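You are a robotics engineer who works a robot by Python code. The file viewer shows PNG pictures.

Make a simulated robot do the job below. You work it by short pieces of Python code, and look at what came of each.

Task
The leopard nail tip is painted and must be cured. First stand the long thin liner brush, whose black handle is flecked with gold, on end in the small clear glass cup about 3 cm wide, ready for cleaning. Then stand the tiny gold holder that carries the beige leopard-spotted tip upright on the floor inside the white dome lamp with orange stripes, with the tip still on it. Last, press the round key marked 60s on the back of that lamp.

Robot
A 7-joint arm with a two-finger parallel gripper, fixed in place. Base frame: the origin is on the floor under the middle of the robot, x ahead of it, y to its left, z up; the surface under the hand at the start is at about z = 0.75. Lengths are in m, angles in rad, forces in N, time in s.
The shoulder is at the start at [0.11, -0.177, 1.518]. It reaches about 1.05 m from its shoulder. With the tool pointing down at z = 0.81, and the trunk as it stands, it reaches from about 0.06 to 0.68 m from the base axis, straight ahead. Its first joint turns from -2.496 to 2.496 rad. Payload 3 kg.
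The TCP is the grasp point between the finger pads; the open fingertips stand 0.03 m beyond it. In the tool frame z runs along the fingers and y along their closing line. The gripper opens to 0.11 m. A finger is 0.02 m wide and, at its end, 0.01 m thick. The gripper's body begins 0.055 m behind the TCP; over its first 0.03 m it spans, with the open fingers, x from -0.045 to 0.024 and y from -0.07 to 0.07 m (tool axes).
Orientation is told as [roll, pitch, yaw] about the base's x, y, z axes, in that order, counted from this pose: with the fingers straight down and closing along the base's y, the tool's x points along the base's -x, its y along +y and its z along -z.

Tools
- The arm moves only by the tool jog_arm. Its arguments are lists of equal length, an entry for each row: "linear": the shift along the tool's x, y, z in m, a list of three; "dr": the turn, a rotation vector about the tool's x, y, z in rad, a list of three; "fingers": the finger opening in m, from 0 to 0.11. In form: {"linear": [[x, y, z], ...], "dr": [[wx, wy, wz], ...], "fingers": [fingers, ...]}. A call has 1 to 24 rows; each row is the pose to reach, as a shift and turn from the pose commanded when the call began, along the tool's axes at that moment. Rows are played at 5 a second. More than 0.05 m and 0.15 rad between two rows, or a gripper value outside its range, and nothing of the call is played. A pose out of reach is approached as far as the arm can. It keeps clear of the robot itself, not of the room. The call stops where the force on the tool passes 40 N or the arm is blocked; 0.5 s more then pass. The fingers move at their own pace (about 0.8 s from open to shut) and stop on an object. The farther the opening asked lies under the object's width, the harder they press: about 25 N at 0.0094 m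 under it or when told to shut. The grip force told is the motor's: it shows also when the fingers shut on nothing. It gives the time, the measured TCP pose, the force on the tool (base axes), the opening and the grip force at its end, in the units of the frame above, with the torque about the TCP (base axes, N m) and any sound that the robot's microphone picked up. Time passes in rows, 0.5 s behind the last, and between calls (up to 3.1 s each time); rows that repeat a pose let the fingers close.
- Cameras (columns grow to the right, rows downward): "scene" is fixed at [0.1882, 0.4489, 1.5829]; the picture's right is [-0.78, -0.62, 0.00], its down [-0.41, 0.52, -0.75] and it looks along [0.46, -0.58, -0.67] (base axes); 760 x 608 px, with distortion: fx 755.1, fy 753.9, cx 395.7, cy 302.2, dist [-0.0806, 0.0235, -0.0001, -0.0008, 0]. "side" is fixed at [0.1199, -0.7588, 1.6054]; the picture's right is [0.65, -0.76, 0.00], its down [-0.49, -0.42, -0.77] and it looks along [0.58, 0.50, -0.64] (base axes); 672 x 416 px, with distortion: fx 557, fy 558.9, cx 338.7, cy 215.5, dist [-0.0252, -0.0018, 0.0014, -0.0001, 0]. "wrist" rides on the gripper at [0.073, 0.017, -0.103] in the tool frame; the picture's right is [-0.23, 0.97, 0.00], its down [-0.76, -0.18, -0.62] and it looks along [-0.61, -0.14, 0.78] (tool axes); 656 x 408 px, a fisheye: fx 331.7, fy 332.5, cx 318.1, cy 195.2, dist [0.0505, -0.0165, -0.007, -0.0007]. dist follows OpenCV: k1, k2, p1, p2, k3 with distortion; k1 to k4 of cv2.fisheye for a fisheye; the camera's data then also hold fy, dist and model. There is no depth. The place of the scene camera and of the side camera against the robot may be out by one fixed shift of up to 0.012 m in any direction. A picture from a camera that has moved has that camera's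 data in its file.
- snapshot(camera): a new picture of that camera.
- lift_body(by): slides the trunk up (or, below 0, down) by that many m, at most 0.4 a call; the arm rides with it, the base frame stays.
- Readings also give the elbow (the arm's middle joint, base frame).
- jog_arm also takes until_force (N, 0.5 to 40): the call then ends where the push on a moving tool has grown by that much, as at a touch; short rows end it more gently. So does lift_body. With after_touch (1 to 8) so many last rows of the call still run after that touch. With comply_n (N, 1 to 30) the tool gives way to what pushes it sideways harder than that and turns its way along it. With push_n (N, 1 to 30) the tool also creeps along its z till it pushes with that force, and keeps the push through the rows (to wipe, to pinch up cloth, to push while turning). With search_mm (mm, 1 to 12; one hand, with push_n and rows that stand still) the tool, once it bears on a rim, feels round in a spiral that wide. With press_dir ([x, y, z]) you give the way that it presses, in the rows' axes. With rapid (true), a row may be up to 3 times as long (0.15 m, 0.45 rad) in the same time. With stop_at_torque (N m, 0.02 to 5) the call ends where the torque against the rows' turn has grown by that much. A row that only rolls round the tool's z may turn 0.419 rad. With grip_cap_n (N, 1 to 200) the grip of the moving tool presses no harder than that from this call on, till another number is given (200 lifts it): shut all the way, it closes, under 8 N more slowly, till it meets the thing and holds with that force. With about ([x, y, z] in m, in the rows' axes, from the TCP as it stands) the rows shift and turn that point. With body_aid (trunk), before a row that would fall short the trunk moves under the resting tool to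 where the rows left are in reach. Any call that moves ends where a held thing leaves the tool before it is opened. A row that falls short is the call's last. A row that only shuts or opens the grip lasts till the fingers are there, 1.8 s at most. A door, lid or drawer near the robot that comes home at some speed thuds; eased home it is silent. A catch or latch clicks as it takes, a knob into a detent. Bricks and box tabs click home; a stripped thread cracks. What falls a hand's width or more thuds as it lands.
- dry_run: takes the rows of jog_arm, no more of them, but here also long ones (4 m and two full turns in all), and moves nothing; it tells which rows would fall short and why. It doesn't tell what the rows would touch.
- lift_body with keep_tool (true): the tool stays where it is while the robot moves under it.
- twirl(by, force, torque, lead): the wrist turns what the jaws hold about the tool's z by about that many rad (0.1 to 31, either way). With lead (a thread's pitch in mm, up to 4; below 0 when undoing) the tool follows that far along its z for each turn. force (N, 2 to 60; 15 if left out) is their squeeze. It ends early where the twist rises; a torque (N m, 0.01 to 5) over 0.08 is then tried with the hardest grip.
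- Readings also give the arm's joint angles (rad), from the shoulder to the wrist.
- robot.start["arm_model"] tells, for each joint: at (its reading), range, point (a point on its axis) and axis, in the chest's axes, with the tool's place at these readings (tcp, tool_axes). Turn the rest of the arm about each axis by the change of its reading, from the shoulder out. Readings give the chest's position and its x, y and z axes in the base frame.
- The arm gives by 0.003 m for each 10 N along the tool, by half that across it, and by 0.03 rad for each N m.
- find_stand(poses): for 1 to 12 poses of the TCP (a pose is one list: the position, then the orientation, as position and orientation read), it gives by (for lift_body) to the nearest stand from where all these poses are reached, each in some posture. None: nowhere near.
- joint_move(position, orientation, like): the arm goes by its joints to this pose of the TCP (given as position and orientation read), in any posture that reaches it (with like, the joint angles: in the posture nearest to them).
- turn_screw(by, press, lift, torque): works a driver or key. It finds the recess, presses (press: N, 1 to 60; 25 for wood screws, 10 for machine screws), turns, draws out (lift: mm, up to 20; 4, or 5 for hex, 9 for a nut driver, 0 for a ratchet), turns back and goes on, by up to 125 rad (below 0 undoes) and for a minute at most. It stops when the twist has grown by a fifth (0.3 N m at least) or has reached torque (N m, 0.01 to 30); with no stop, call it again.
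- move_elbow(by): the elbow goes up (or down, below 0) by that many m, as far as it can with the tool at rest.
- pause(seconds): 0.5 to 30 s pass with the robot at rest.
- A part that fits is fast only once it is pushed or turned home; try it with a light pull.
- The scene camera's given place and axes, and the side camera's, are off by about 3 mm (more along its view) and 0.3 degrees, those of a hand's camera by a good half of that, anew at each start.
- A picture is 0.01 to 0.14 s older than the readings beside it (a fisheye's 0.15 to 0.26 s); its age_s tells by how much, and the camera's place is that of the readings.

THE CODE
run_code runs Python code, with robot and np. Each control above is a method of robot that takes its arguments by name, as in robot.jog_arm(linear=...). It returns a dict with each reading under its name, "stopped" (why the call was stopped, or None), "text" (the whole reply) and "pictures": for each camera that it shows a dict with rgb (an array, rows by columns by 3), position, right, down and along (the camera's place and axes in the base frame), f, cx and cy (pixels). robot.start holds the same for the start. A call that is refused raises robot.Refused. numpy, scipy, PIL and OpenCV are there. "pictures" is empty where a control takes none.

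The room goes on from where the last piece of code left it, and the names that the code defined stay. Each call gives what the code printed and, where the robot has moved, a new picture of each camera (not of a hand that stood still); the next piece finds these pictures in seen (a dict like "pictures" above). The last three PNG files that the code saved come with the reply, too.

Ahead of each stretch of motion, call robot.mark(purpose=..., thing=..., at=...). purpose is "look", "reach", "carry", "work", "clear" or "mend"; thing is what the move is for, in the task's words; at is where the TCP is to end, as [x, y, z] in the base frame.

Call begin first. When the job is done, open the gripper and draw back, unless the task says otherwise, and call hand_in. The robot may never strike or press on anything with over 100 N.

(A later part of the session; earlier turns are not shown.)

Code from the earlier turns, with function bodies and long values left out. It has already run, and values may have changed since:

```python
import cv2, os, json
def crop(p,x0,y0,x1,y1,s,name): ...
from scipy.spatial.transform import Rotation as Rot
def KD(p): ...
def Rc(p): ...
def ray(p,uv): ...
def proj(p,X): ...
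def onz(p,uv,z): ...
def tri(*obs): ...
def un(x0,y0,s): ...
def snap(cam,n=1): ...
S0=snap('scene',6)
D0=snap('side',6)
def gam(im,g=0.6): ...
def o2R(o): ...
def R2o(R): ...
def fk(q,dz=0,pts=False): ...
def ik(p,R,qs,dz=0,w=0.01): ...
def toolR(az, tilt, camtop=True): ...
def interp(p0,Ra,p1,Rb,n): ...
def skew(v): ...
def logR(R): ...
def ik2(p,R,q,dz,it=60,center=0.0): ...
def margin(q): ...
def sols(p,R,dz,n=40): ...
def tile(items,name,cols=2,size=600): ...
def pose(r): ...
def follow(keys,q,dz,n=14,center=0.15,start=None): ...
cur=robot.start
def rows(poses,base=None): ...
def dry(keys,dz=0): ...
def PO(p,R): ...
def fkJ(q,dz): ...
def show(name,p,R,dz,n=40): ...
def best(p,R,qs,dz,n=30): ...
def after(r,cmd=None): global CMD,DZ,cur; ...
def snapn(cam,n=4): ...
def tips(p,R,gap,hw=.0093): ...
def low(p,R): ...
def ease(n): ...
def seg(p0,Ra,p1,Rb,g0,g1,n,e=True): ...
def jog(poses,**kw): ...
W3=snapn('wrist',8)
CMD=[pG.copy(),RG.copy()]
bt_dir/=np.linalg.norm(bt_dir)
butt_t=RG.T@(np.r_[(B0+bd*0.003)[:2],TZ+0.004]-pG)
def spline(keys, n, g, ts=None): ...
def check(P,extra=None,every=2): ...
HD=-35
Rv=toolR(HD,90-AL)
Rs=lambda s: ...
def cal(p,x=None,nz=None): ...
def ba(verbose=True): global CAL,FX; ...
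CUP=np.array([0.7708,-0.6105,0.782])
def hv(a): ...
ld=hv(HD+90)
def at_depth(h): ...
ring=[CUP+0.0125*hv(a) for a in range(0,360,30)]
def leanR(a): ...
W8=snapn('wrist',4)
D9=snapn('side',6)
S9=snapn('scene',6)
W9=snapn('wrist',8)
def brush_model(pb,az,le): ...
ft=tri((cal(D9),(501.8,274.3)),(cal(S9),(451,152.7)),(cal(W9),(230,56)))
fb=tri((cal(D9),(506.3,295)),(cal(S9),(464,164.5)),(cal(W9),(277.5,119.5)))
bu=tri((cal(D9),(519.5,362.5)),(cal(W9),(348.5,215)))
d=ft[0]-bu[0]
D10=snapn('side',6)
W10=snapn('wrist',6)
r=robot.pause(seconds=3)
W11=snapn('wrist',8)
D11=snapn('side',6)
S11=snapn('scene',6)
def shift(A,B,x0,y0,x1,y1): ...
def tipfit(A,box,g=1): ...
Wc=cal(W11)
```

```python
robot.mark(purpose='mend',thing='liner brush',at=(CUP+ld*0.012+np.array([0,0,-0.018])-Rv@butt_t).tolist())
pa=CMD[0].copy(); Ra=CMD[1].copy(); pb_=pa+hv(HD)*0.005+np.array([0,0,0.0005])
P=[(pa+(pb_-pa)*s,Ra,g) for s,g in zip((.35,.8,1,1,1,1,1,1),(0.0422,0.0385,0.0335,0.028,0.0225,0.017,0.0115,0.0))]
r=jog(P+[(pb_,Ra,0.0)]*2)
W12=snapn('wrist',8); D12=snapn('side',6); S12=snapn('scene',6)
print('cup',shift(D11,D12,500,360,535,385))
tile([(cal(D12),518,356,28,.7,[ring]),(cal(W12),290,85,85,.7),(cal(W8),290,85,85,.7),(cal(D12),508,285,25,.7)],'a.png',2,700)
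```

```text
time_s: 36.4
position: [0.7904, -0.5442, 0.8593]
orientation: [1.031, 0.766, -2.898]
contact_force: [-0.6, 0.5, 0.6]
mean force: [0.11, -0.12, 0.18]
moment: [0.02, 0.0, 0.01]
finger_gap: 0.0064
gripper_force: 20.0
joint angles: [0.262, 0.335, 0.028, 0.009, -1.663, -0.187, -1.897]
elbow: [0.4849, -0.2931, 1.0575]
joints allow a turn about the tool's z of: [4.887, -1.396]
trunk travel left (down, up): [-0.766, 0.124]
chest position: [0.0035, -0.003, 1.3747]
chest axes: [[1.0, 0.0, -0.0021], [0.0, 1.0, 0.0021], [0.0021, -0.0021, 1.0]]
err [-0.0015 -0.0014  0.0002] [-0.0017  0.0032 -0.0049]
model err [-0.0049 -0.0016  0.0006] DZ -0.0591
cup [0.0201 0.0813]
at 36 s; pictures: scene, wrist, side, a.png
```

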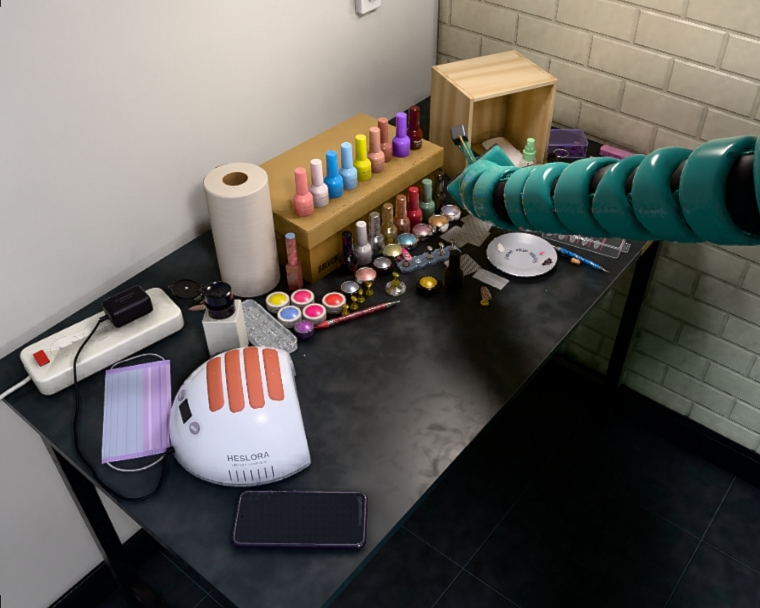

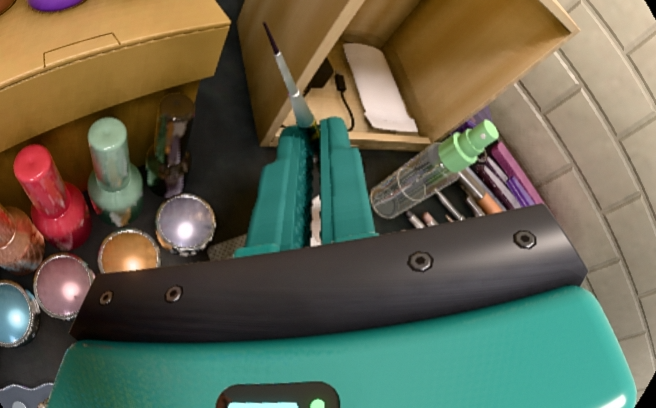

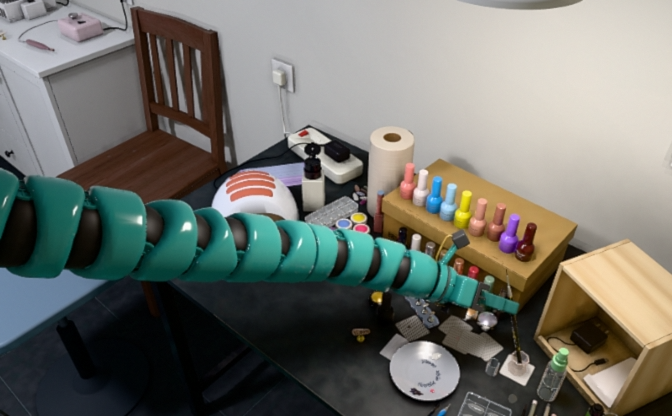

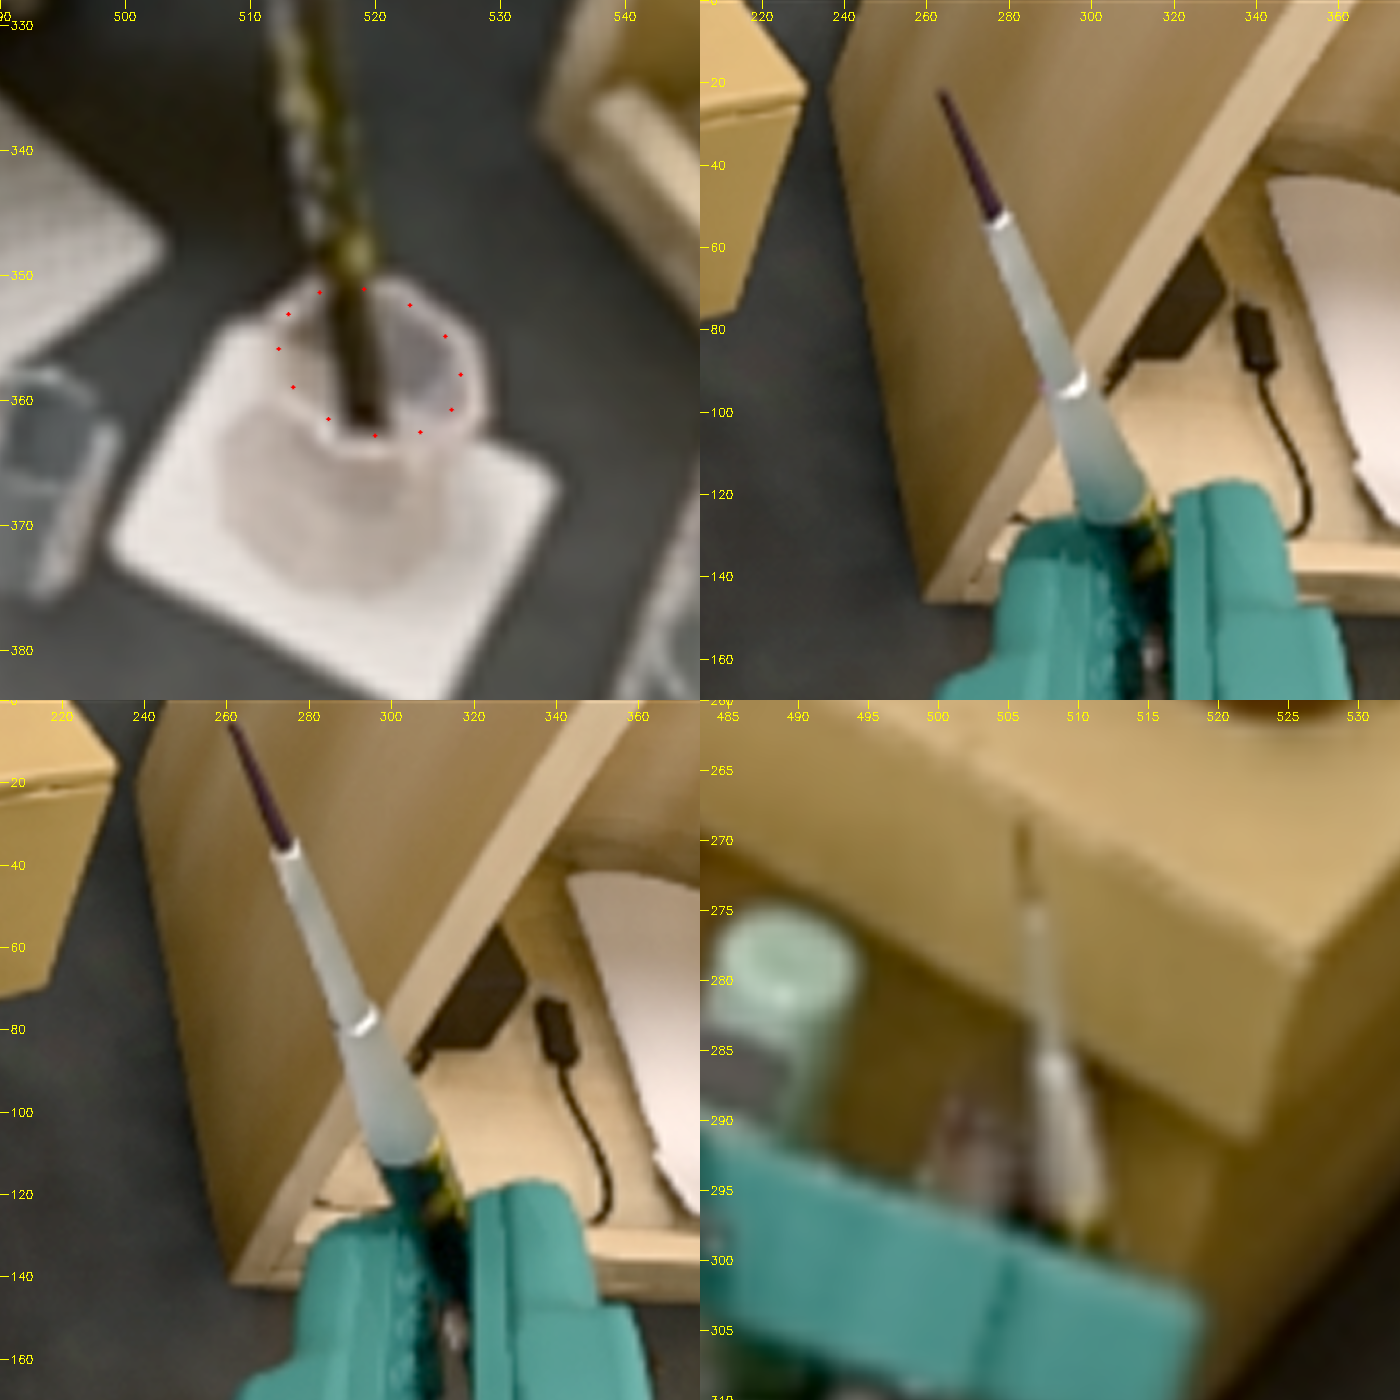

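```python
butt_t2=butt_t-Rv.T@hv(HD)*0.0048+bt_dir*0.0013
pb1=CMD[0]+CMD[1]@butt_t2; print(pb1)
CUP2=CUP+np.array([0.0008,0.0004,0])
pb2=np.r_[(CUP2+ld*0.003)[:2],0.7675]
P=[]
for s in ease(12):
    R=leanR(38+(1.5-38)*s); b=pb1+(pb2-pb1)*np.array([s*s,s*s,min(1,2*s)]); P.append((b-R@butt_t2,R,0.0))
print(robot.dry_run(**rows(P))['text'])
r=jog(P)
W13=snapn('wrist',6); D13=snapn('side',10); S13=snapn('scene',10)
print('cup',shift(D12,D13,500,366,535,385))
p,R=CMD; L=[p+R@(butt_t2-bt_dir*s) for s in (0,0.02,0.05,0.1,0.127,0.164)]
ud=proj(cal(D13),L); us=proj(cal(S13),L); print(ud,us)
tile([(cal(D13),519,354,25,.7,[L,ring]),(cal(D13),*ud[4],25,.7,[L]),(cal(S13),501,192,25,.7,[L,ring]),(cal(S13),*us[4],25,.7,[L])],'a.png',2,700)
```

```text
[ 0.7684 -0.6154  0.7657]
every row is in reach
time_s: 39.6
position: [0.7552, -0.5935, 0.8867]
orientation: [0.059, 1.08, 2.579]
contact_force: [0.9, -0.5, 0.0]
moment: [-0.01, -0.01, 0.0]
finger_gap: 0.0064
gripper_force: 19.8
joint angles: [-0.213, 0.386, 0.45, -0.093, -0.759, 0.08, -2.152]
elbow: [0.471, -0.3333, 1.1186]
joints allow a turn about the tool's z of: [6.283, -3.142]
trunk travel left (down, up): [-0.766, 0.124]
chest position: [0.0039, -0.0028, 1.3721]
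chest axes: [[1.0, -0.0001, -0.002], [0.0001, 1.0, 0.0022], [0.002, -0.0022, 1.0]]
err [-0.0016 -0.0012  0.0008] [-0.0005  0.0021 -0.0038]
model err [-0.0031  0.0039 -0.001 ] DZ -0.0617
cup [ 0.2622 -0.3531]
[[517.0278 360.0775]
 [519.1893 352.9651]
 [522.534  341.9466]
 [528.3987 322.5878]
 [531.7269 311.5802]
 [536.485  295.816 ]] [[499.0156 198.1091]
 [499.6873 189.2907]
 [500.7138 175.7585]
 [502.4763 152.3603]
 [503.4559 139.2671]
 [504.8309 120.7784]]
at 40 s; pictures: scene, wrist, side, a.png
```

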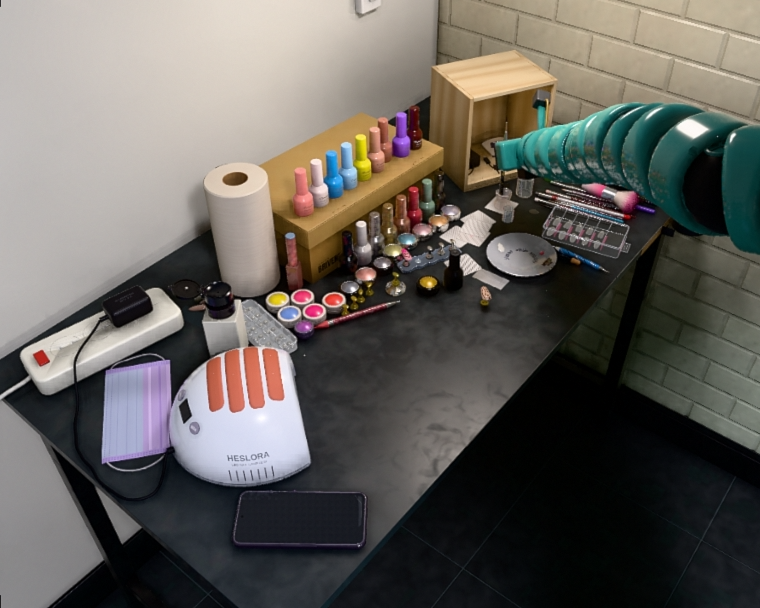

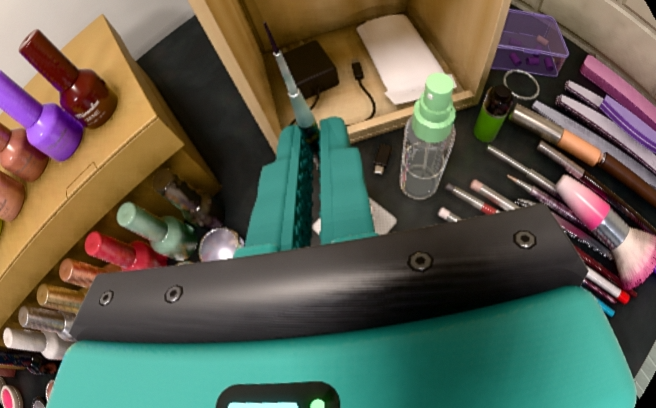

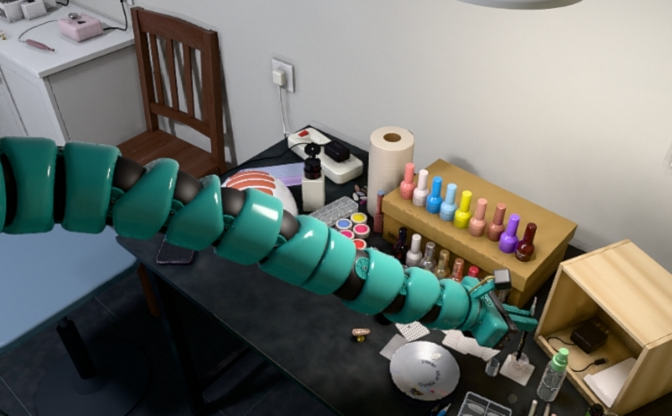

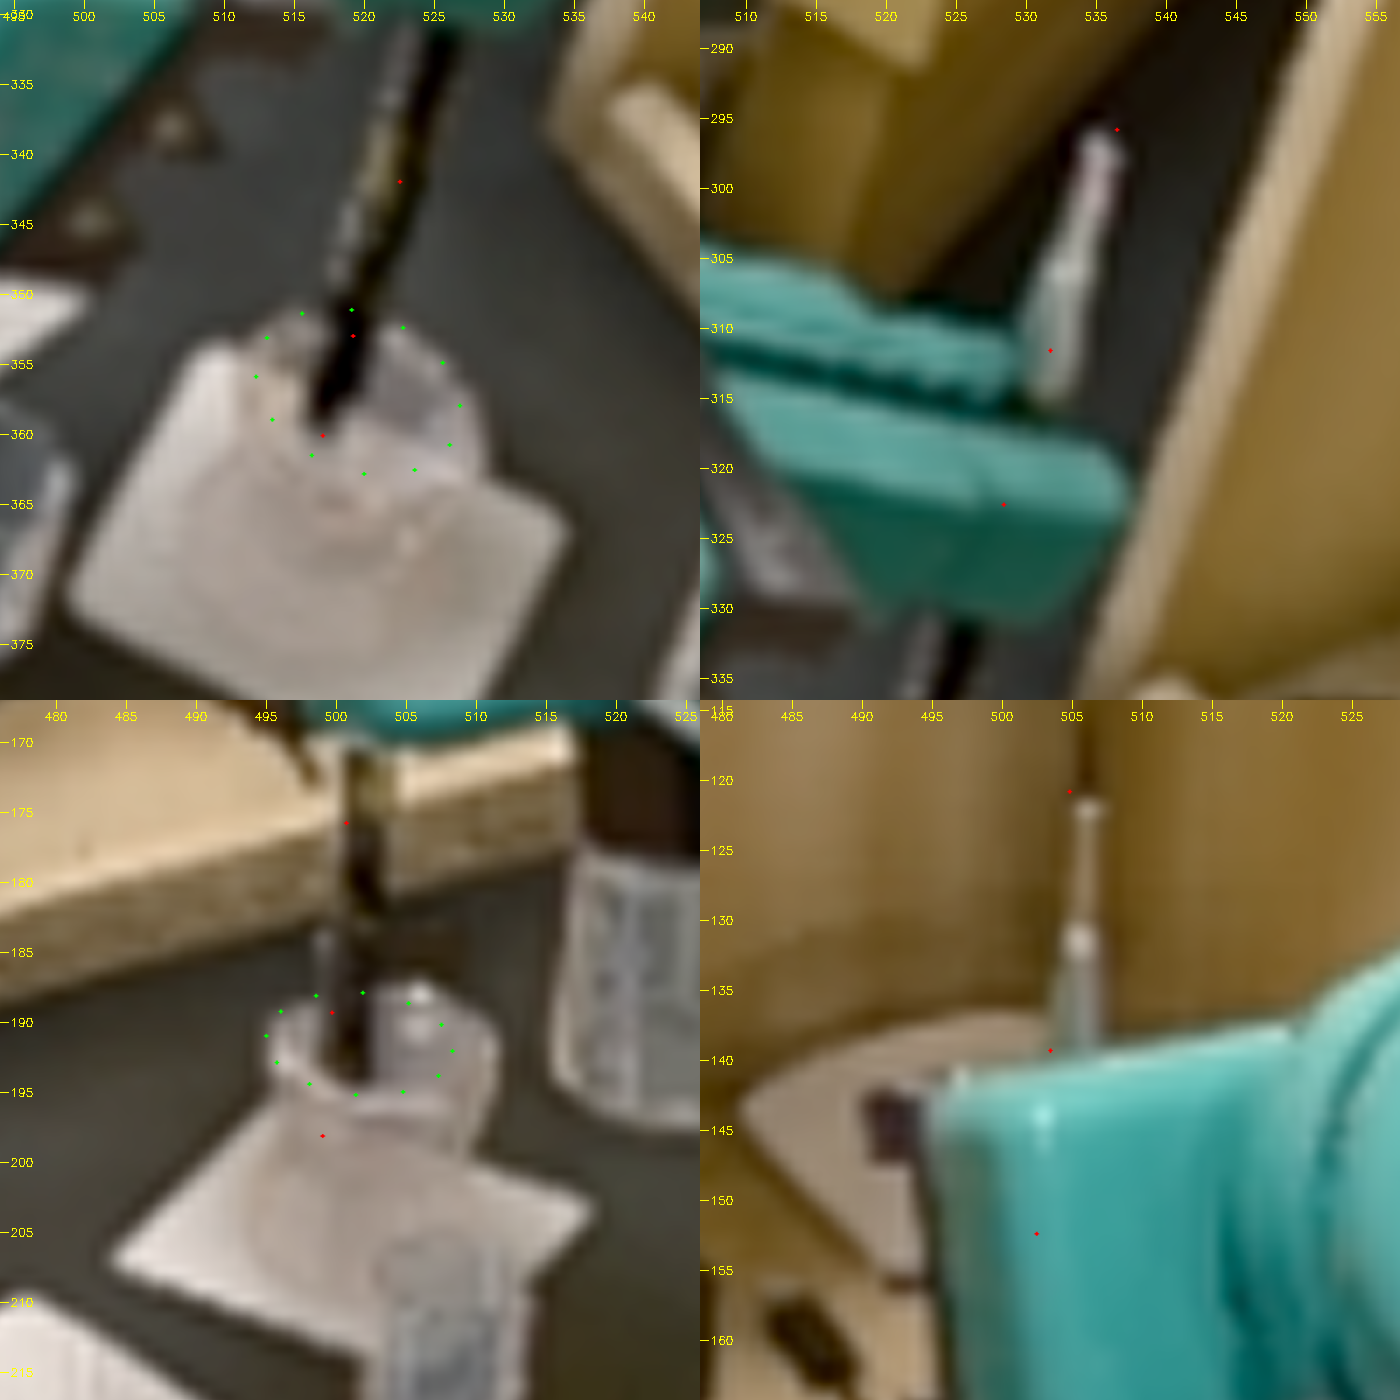

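```python
def plane_line(obs):
    # obs: per camera two image points on the shaft -> 3D line
    N=[];b=[]
    for p,u1,u2 in obs:
        o,d1=ray(p,u1); o,d2=ray(p,u2); n=np.cross(d1,d2); n/=np.linalg.norm(n); N.append(n); b.append(n@o)
    N=np.array(N); b=np.array(b)
    at=lambda z: np.r_[np.linalg.lstsq(N[:,:2],b-N[:,2]*z,rcond=None)[0],z]
    return at
at=plane_line([(cal(D13),(518.7,353.5),(535.5,296.3)),(cal(S13),(500.7,190),(506.2,121.3))])
for z in (0.766,0.782,0.93): print(at(z))
d=at(.93)-at(.766); print('tilt along lean %.2f along heading %.2f'%(np.degrees(d@ld/d[2]),np.degrees(d@hv(HD)/d[2])))
print(tri((cal(D13),(535.5,296.3)),(cal(S13),(506.2,121.3))))
print('cup',tri((cal(D13),(519.8,357.3)),(cal(S13),(503.2,192.2))))
print('model',L[0],L[-1])
tile([(cal(D13),519,360,20,1.0),(cal(D0),519,360,20,1.0),(cal(S13),502,196,20,.9),(cal(S0),502,196,20,.9)],'a.png',2,700)
```

```text
[ 0.7711 -0.6078  0.766 ]
[ 0.7713 -0.6074  0.782 ]
[ 0.7727 -0.6037  0.93  ]
tilt along lean 1.48 along heading -0.38
(array([ 0.7728, -0.6035,  0.932 ]), array([0.0003, 0.0003]))
cup (array([ 0.7687, -0.6114,  0.782 ]), array([0.0012, 0.0012]))
model [ 0.7733 -0.6076  0.7675] [ 0.7758 -0.6041  0.9314]
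at 40 s; pictures: a.png
```

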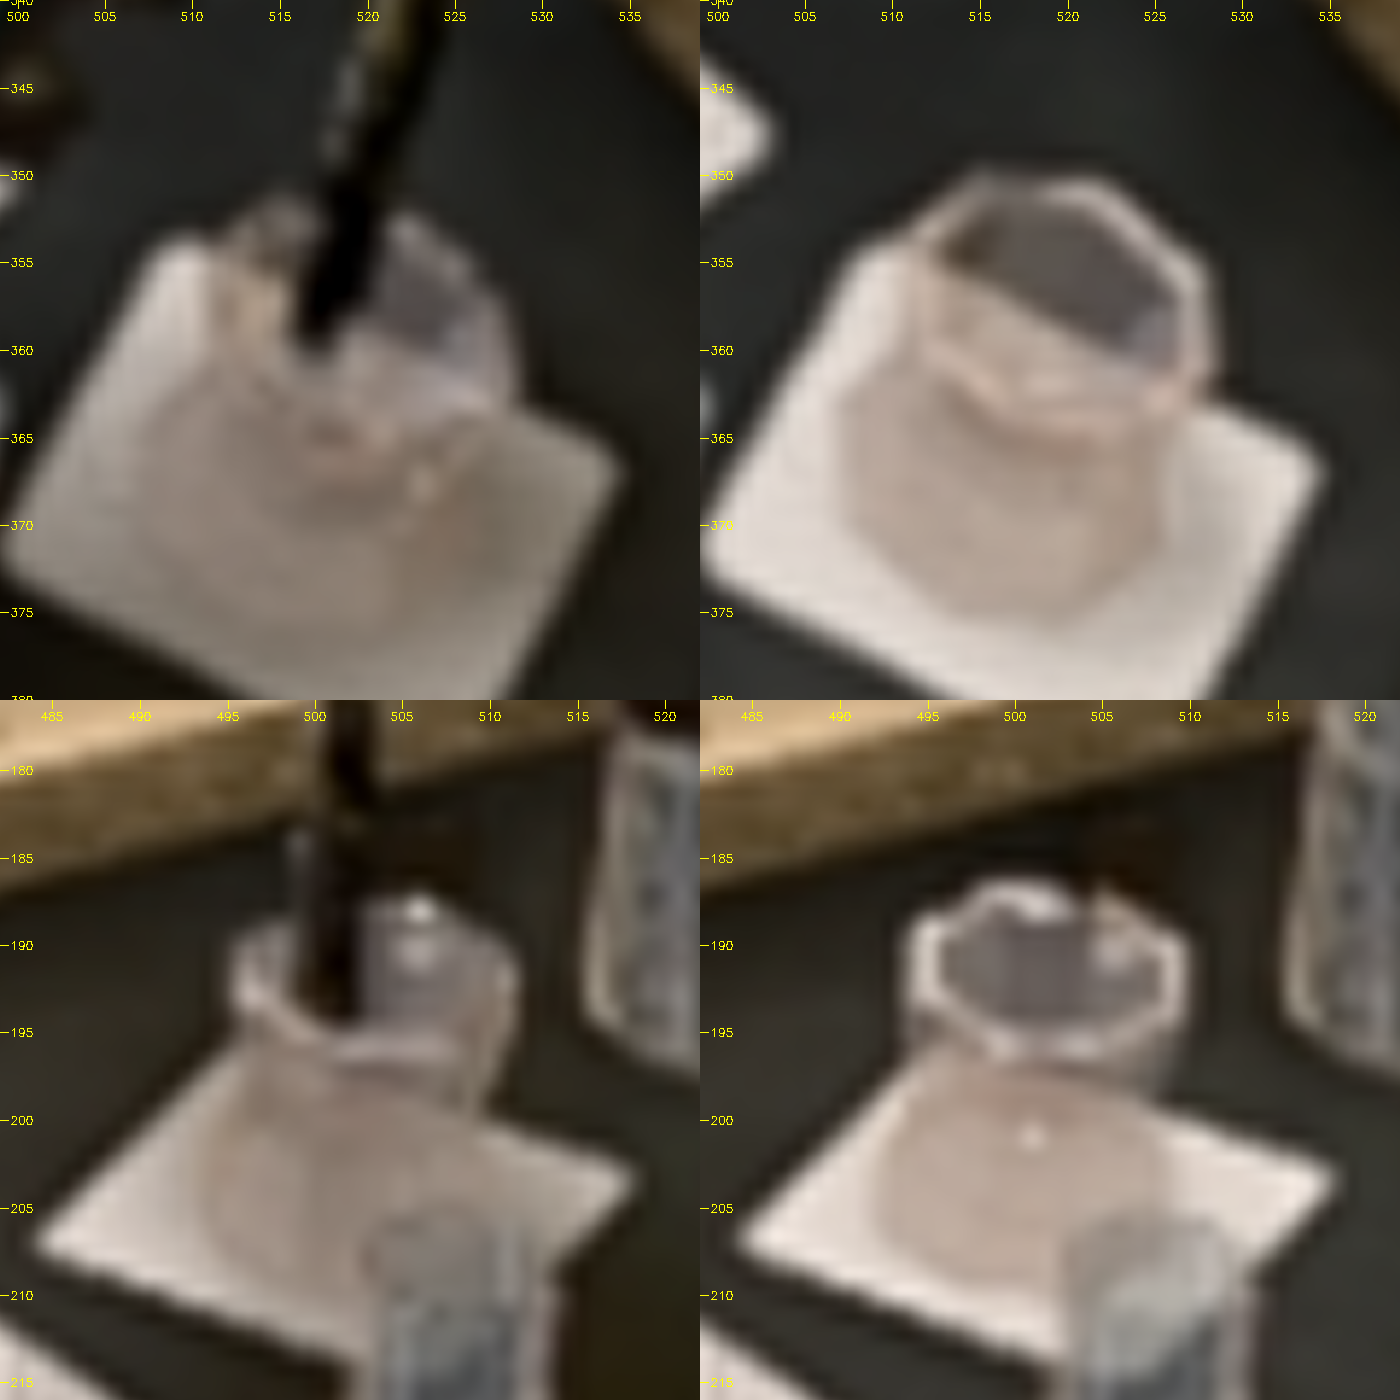

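```python
Rf=Rot.from_rotvec(np.radians(0.4)*ld).as_matrix()@leanR(1.8)
print(Rf@-bt_dir@hv(HD), Rf@-bt_dir@ld)
pb3=pb2+ld*0.0033+np.array([0,0,-0.001])
r=jog(seg(CMD[0],CMD[1],pb3-Rf@butt_t2,Rf,0,0,4))
D14=snapn('side',10); S14=snapn('scene',10)
print('cup scene',shift(S13,S14,504,186,514,200),'side',shift(D13,D14,521,351,531,363))
tile([(cal(D13),519,360,20,1.0),(cal(D14),519,360,20,1.0),(cal(S13),502,196,20,.9),(cal(S14),502,196,20,.9)],'a.png',2,700)
```

```text
0.006977815467433455 0.031410759078128285
time_s: 40.7
position: [0.7581, -0.5908, 0.8858]
orientation: [0.073, 1.075, 2.592]
contact_force: [0.1, -0.3, -0.7]
moment: [-0.01, 0.04, -0.01]
finger_gap: 0.0064
gripper_force: 19.8
joint angles: [-0.201, 0.384, 0.44, -0.087, -0.763, 0.072, -2.15]
elbow: [0.4688, -0.3351, 1.1187]
joints allow a turn about the tool's z of: [6.283, -3.142]
trunk travel left (down, up): [-0.766, 0.124]
chest position: [0.0039, -0.0028, 1.3721]
chest axes: [[1.0, 0.0, -0.002], [0.0, 1.0, 0.0022], [0.002, -0.0022, 1.0]]
err [-0.0016 -0.0013  0.0007] [-0.0033  0.0011 -0.0031]
model err [-0.0033  0.0003  0.0003] DZ -0.0617
cup scene [-1.3738  0.0619] side [-0.125 -1.021]
at 41 s; pictures: scene, wrist, side, a.png
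```

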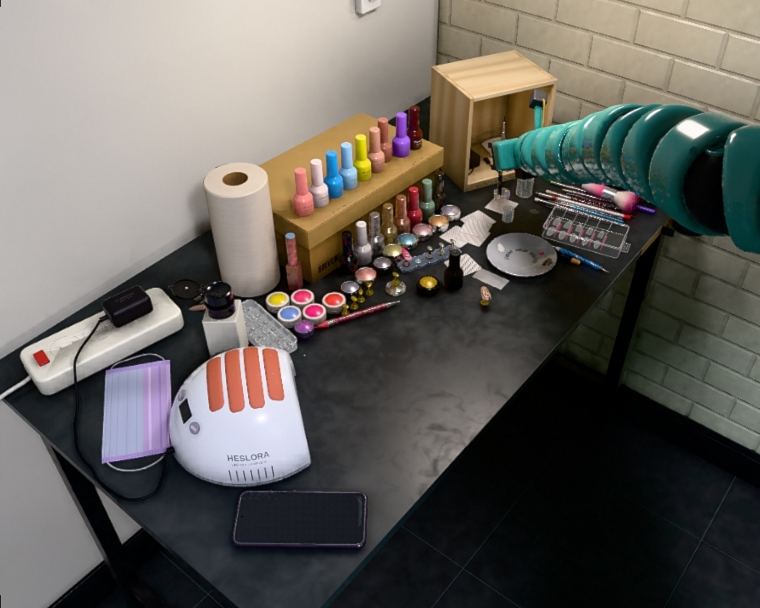

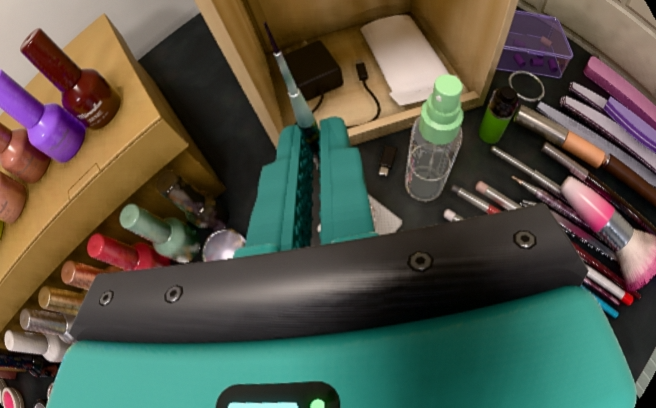

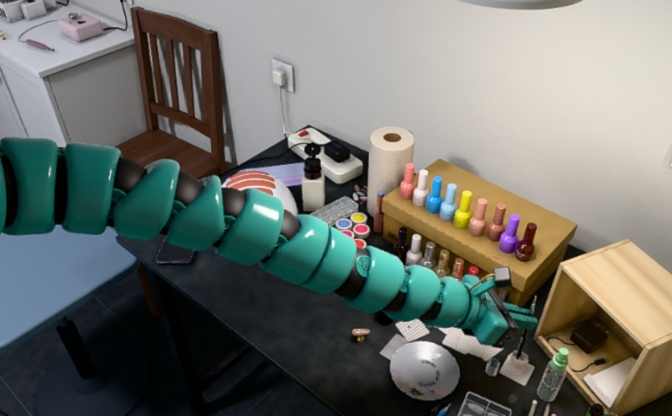

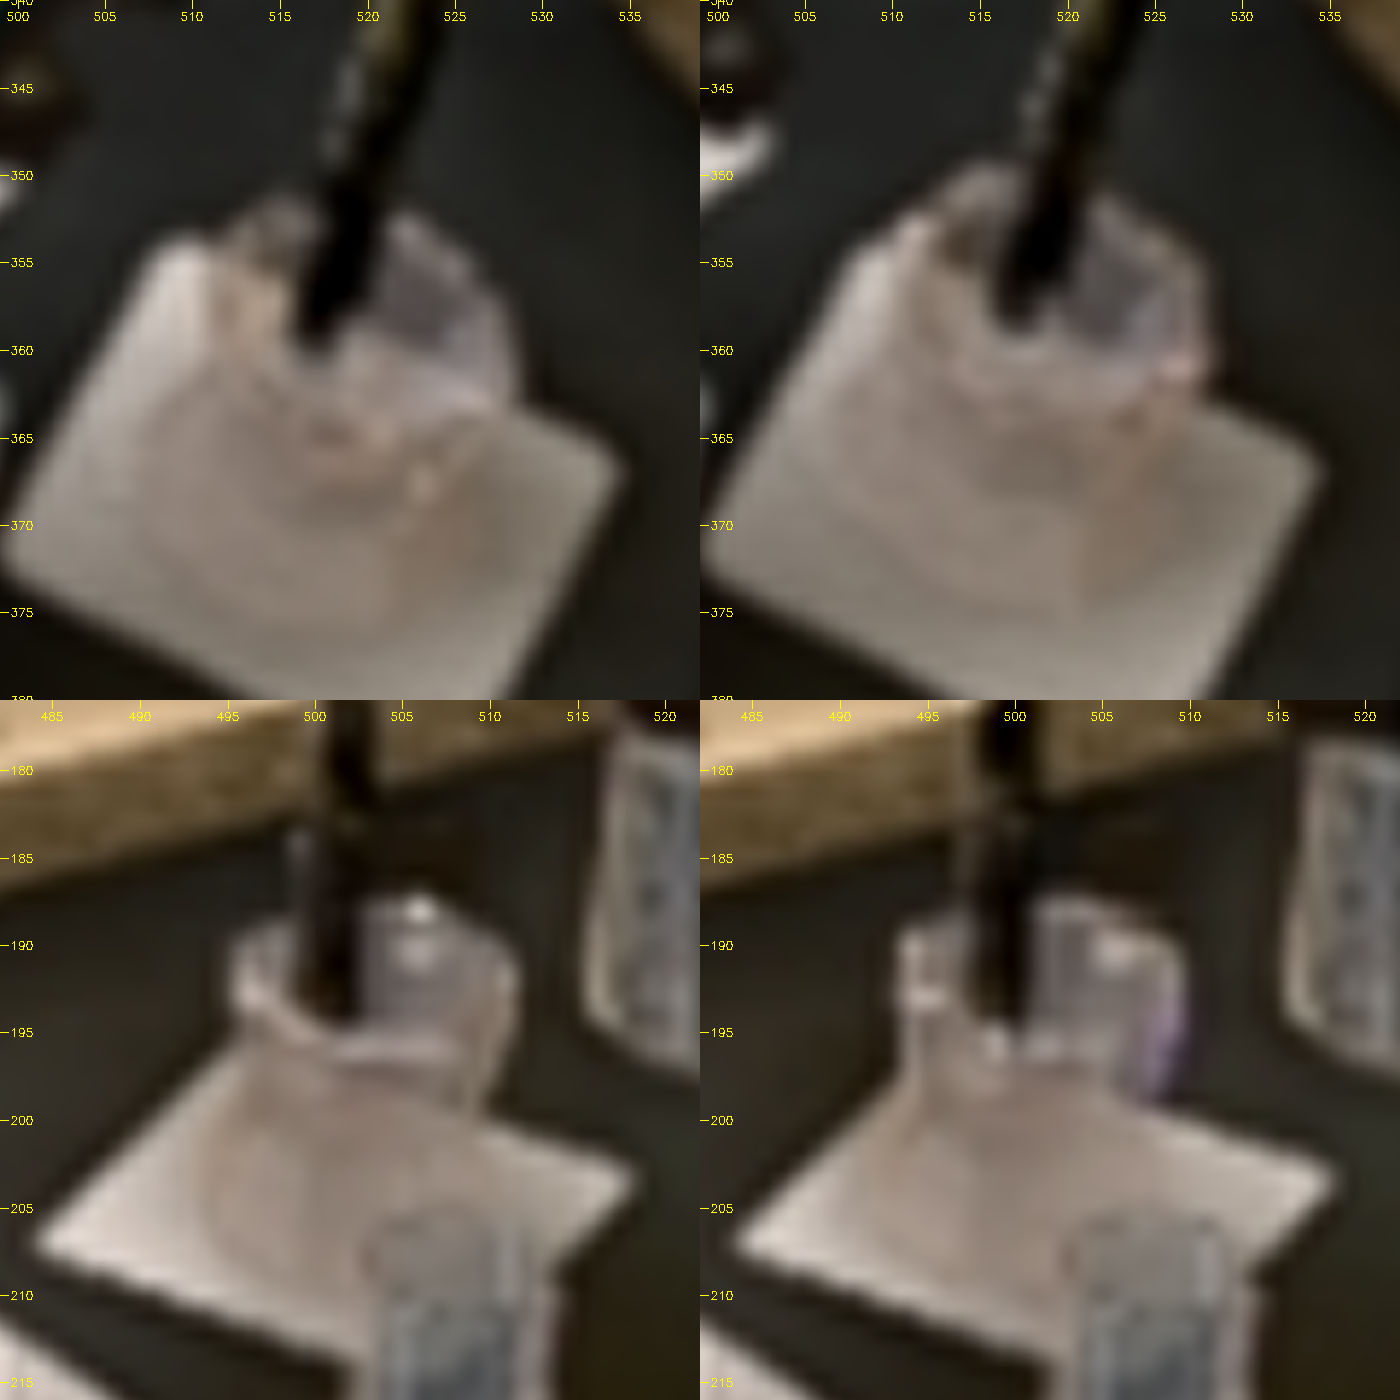

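```python
Rf=Rot.from_rotvec(np.radians(0.4)*ld).as_matrix()@leanR(0.4)
pb4=pb3-ld*0.0052
P=seg(CMD[0],CMD[1],pb4-Rf@butt_t2,Rf,0,0,4)
P+=[(pb4-Rf@butt_t2-[0,0,h],Rf,0.0) for h in np.arange(1,11)*0.0006]
r=jog(P,until_force=1.3)
p,R=pose(cur); print('butt',p+R@butt_t2)
D15=snapn('side',10); S15=snapn('scene',10); W15=snapn('wrist',6)
print('cup scene',shift(S14,S15,504,186,514,200),'side',shift(D14,D15,522,351,531,363))
tile([(cal(D15),519,354,25,.8),(cal(D15),532,311,25,.8),(cal(S15),501,192,25,.8),(cal(S15),505,135,25,.8)],'a.png',2,700)
```

```text
time_s: 43.6
position: [0.7544, -0.5968, 0.8816]
orientation: [0.025, 1.08, 2.55]
contact_force: [0.7, -0.9, 0.2]
moment: [-0.02, -0.02, 0.01]
finger_gap: 0.0062
gripper_force: 19.6
joint angles: [-0.173, 0.384, 0.433, -0.091, -0.763, 0.082, -2.14]
elbow: [0.4655, -0.3432, 1.1158]
joints allow a turn about the tool's z of: [6.283, -3.142]
trunk travel left (down, up): [-0.765, 0.125]
chest position: [0.0038, -0.0028, 1.3721]
chest axes: [[1.0, 0.0, -0.002], [0.0, 1.0, 0.0022], [0.002, -0.0022, 1.0]]
stopped in row 12: the force on the tool changed by as much as was asked; the commanded pose now lies on the row's line, as far along as the tool got
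err [-0.0006 -0.0007  0.0025] [-0.0068 -0.0013 -0.0028]
model err [-0.0054  0.0014 -0.0021] DZ -0.0617
butt [ 0.7717 -0.6107  0.7631]
cup scene [0.0623 0.0225] side [0.3085 0.282 ]
at 44 s; pictures: scene, wrist, side, a.png
```

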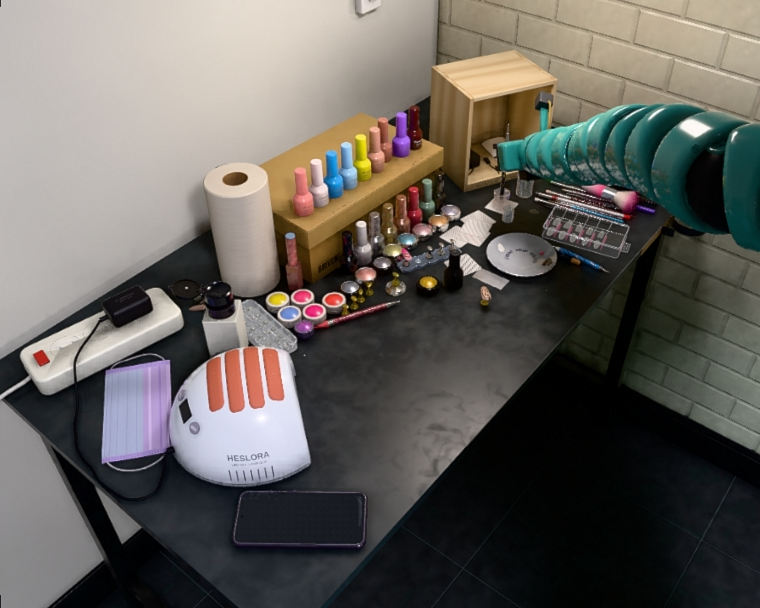

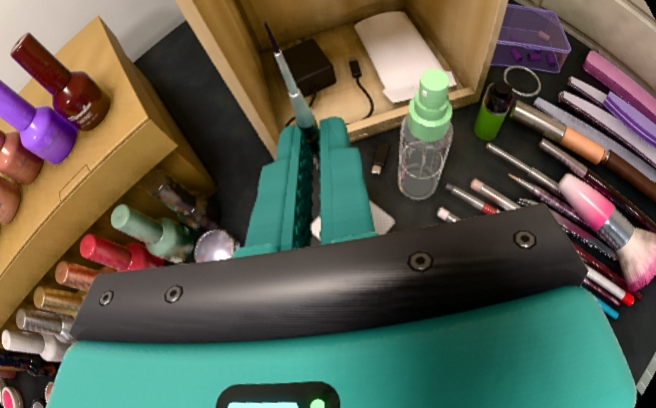

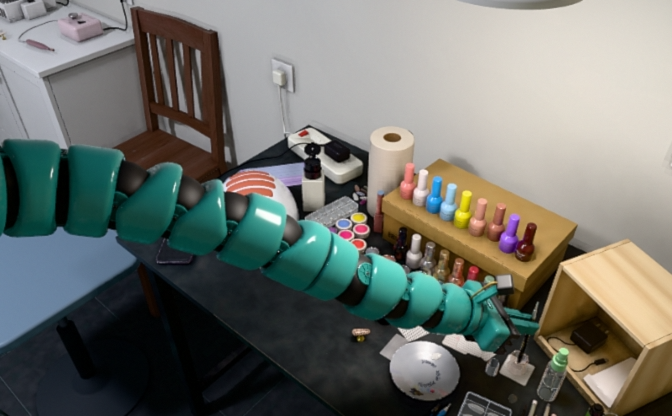

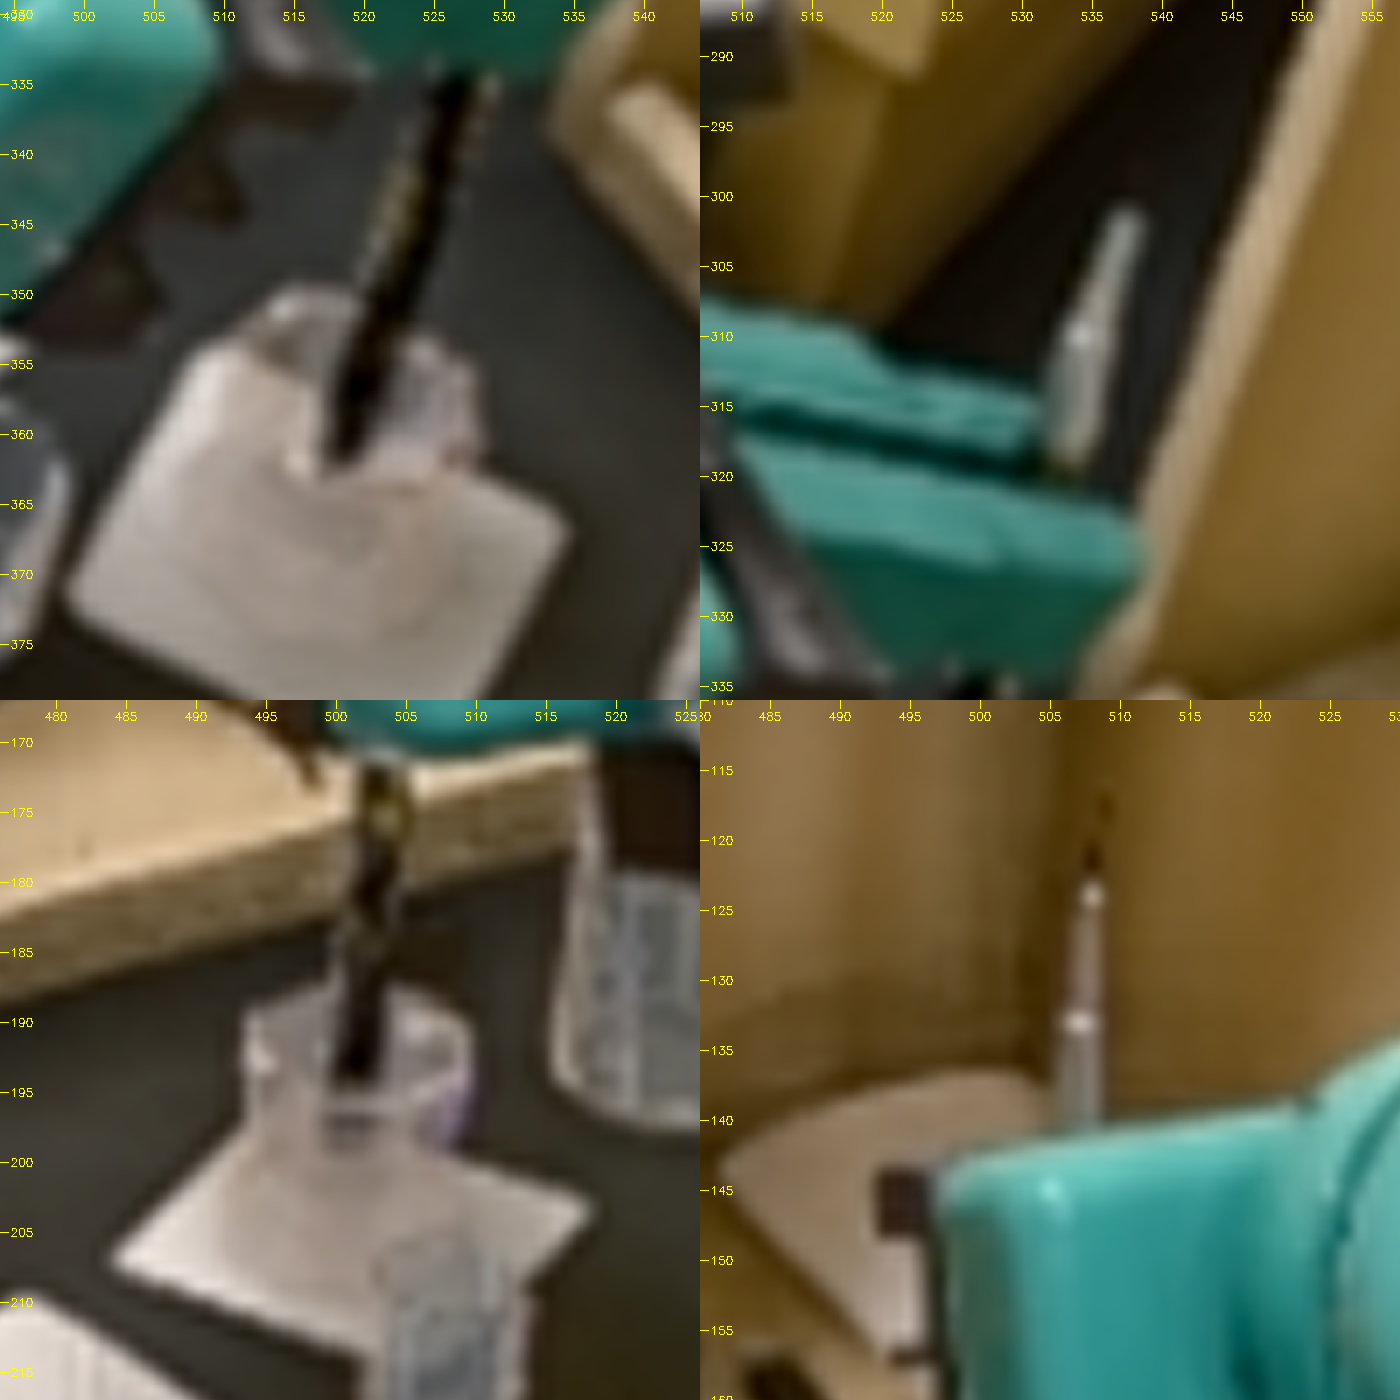

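```python
at=plane_line([(cal(D15),(520.2,355),(537.6,301.2)),(cal(S15),(501.8,190),(508,123.3))])
for z in (0.764,0.782,0.93): print(at(z))
d=at(.93)-at(.766); print('tilt along lean %.2f along heading %.2f'%(np.degrees(d@ld/d[2]),np.degrees(d@hv(HD)/d[2])))
print(tri((cal(D15),(537.6,301.2)),(cal(S15),(508,123.3))))
R=pose(cur)[1]; print('by reading',np.degrees(R@-bt_dir@ld),np.degrees(R@-bt_dir@hv(HD)))
print('in-hand change',shift(W13,W15,262,20,300,95))
```

```text
[ 0.7707 -0.6108  0.764 ]
[ 0.7708 -0.6106  0.782 ]
[ 0.7718 -0.6092  0.93  ]
tilt along lean 0.67 along heading 0.02
(array([ 0.7718, -0.6092,  0.9257]), array([0.0001, 0.0001]))
by reading 0.6747397449394112 0.11498944202960296
in-hand change [ 0.1039 -0.2052]
at 44 s; pictures: none, as the robot has not moved
```

```python
robot.mark(purpose='clear',thing='liner brush',at=CMD[0].tolist())
r=jog([(CMD[0],CMD[1],g) for g in (0.0095,0.0128,0.0128,0.0128)])
D16=snapn('side',10); S16=snapn('scene',10); W16=snapn('wrist',6)
print('scene tip',shift(S15,S16,502,118,514,137),'side tip',shift(D15,D16,531,298,541,312))
tile([(cal(W15),295,90,80,.8),(cal(W16),295,90,80,.8),(cal(D16),532,311,25,.8),(cal(S16),505,135,25,.8)],'a.png',2,700)
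```

```text
time_s: 44.5
position: [0.7545, -0.5967, 0.8814]
orientation: [0.022, 1.077, 2.547]
contact_force: [0.2, 0.7, -0.2]
mean force: [0.15, -0.11, 0.22]
moment: [-0.01, 0.0, -0.02]
finger_gap: 0.0123
gripper_force: 0.1
joint angles: [-0.171, 0.386, 0.433, -0.091, -0.764, 0.082, -2.14]
elbow: [0.4661, -0.3433, 1.1174]
joints allow a turn about the tool's z of: [6.283, -3.142]
trunk travel left (down, up): [-0.765, 0.125]
chest position: [0.0039, -0.0028, 1.3721]
chest axes: [[1.0, 0.0, -0.002], [0.0, 1.0, 0.0022], [0.002, -0.0022, 1.0]]
err [ 0.0001  0.0001 -0.0002] [ 0.0029  0.0017 -0.0004]
model err [-0.0037  0.0005  0.0013] DZ -0.0617
scene tip [ 1.1324 -0.4242] side tip [1.031  1.0815]
at 45 s; pictures: scene, wrist, side, a.png
```

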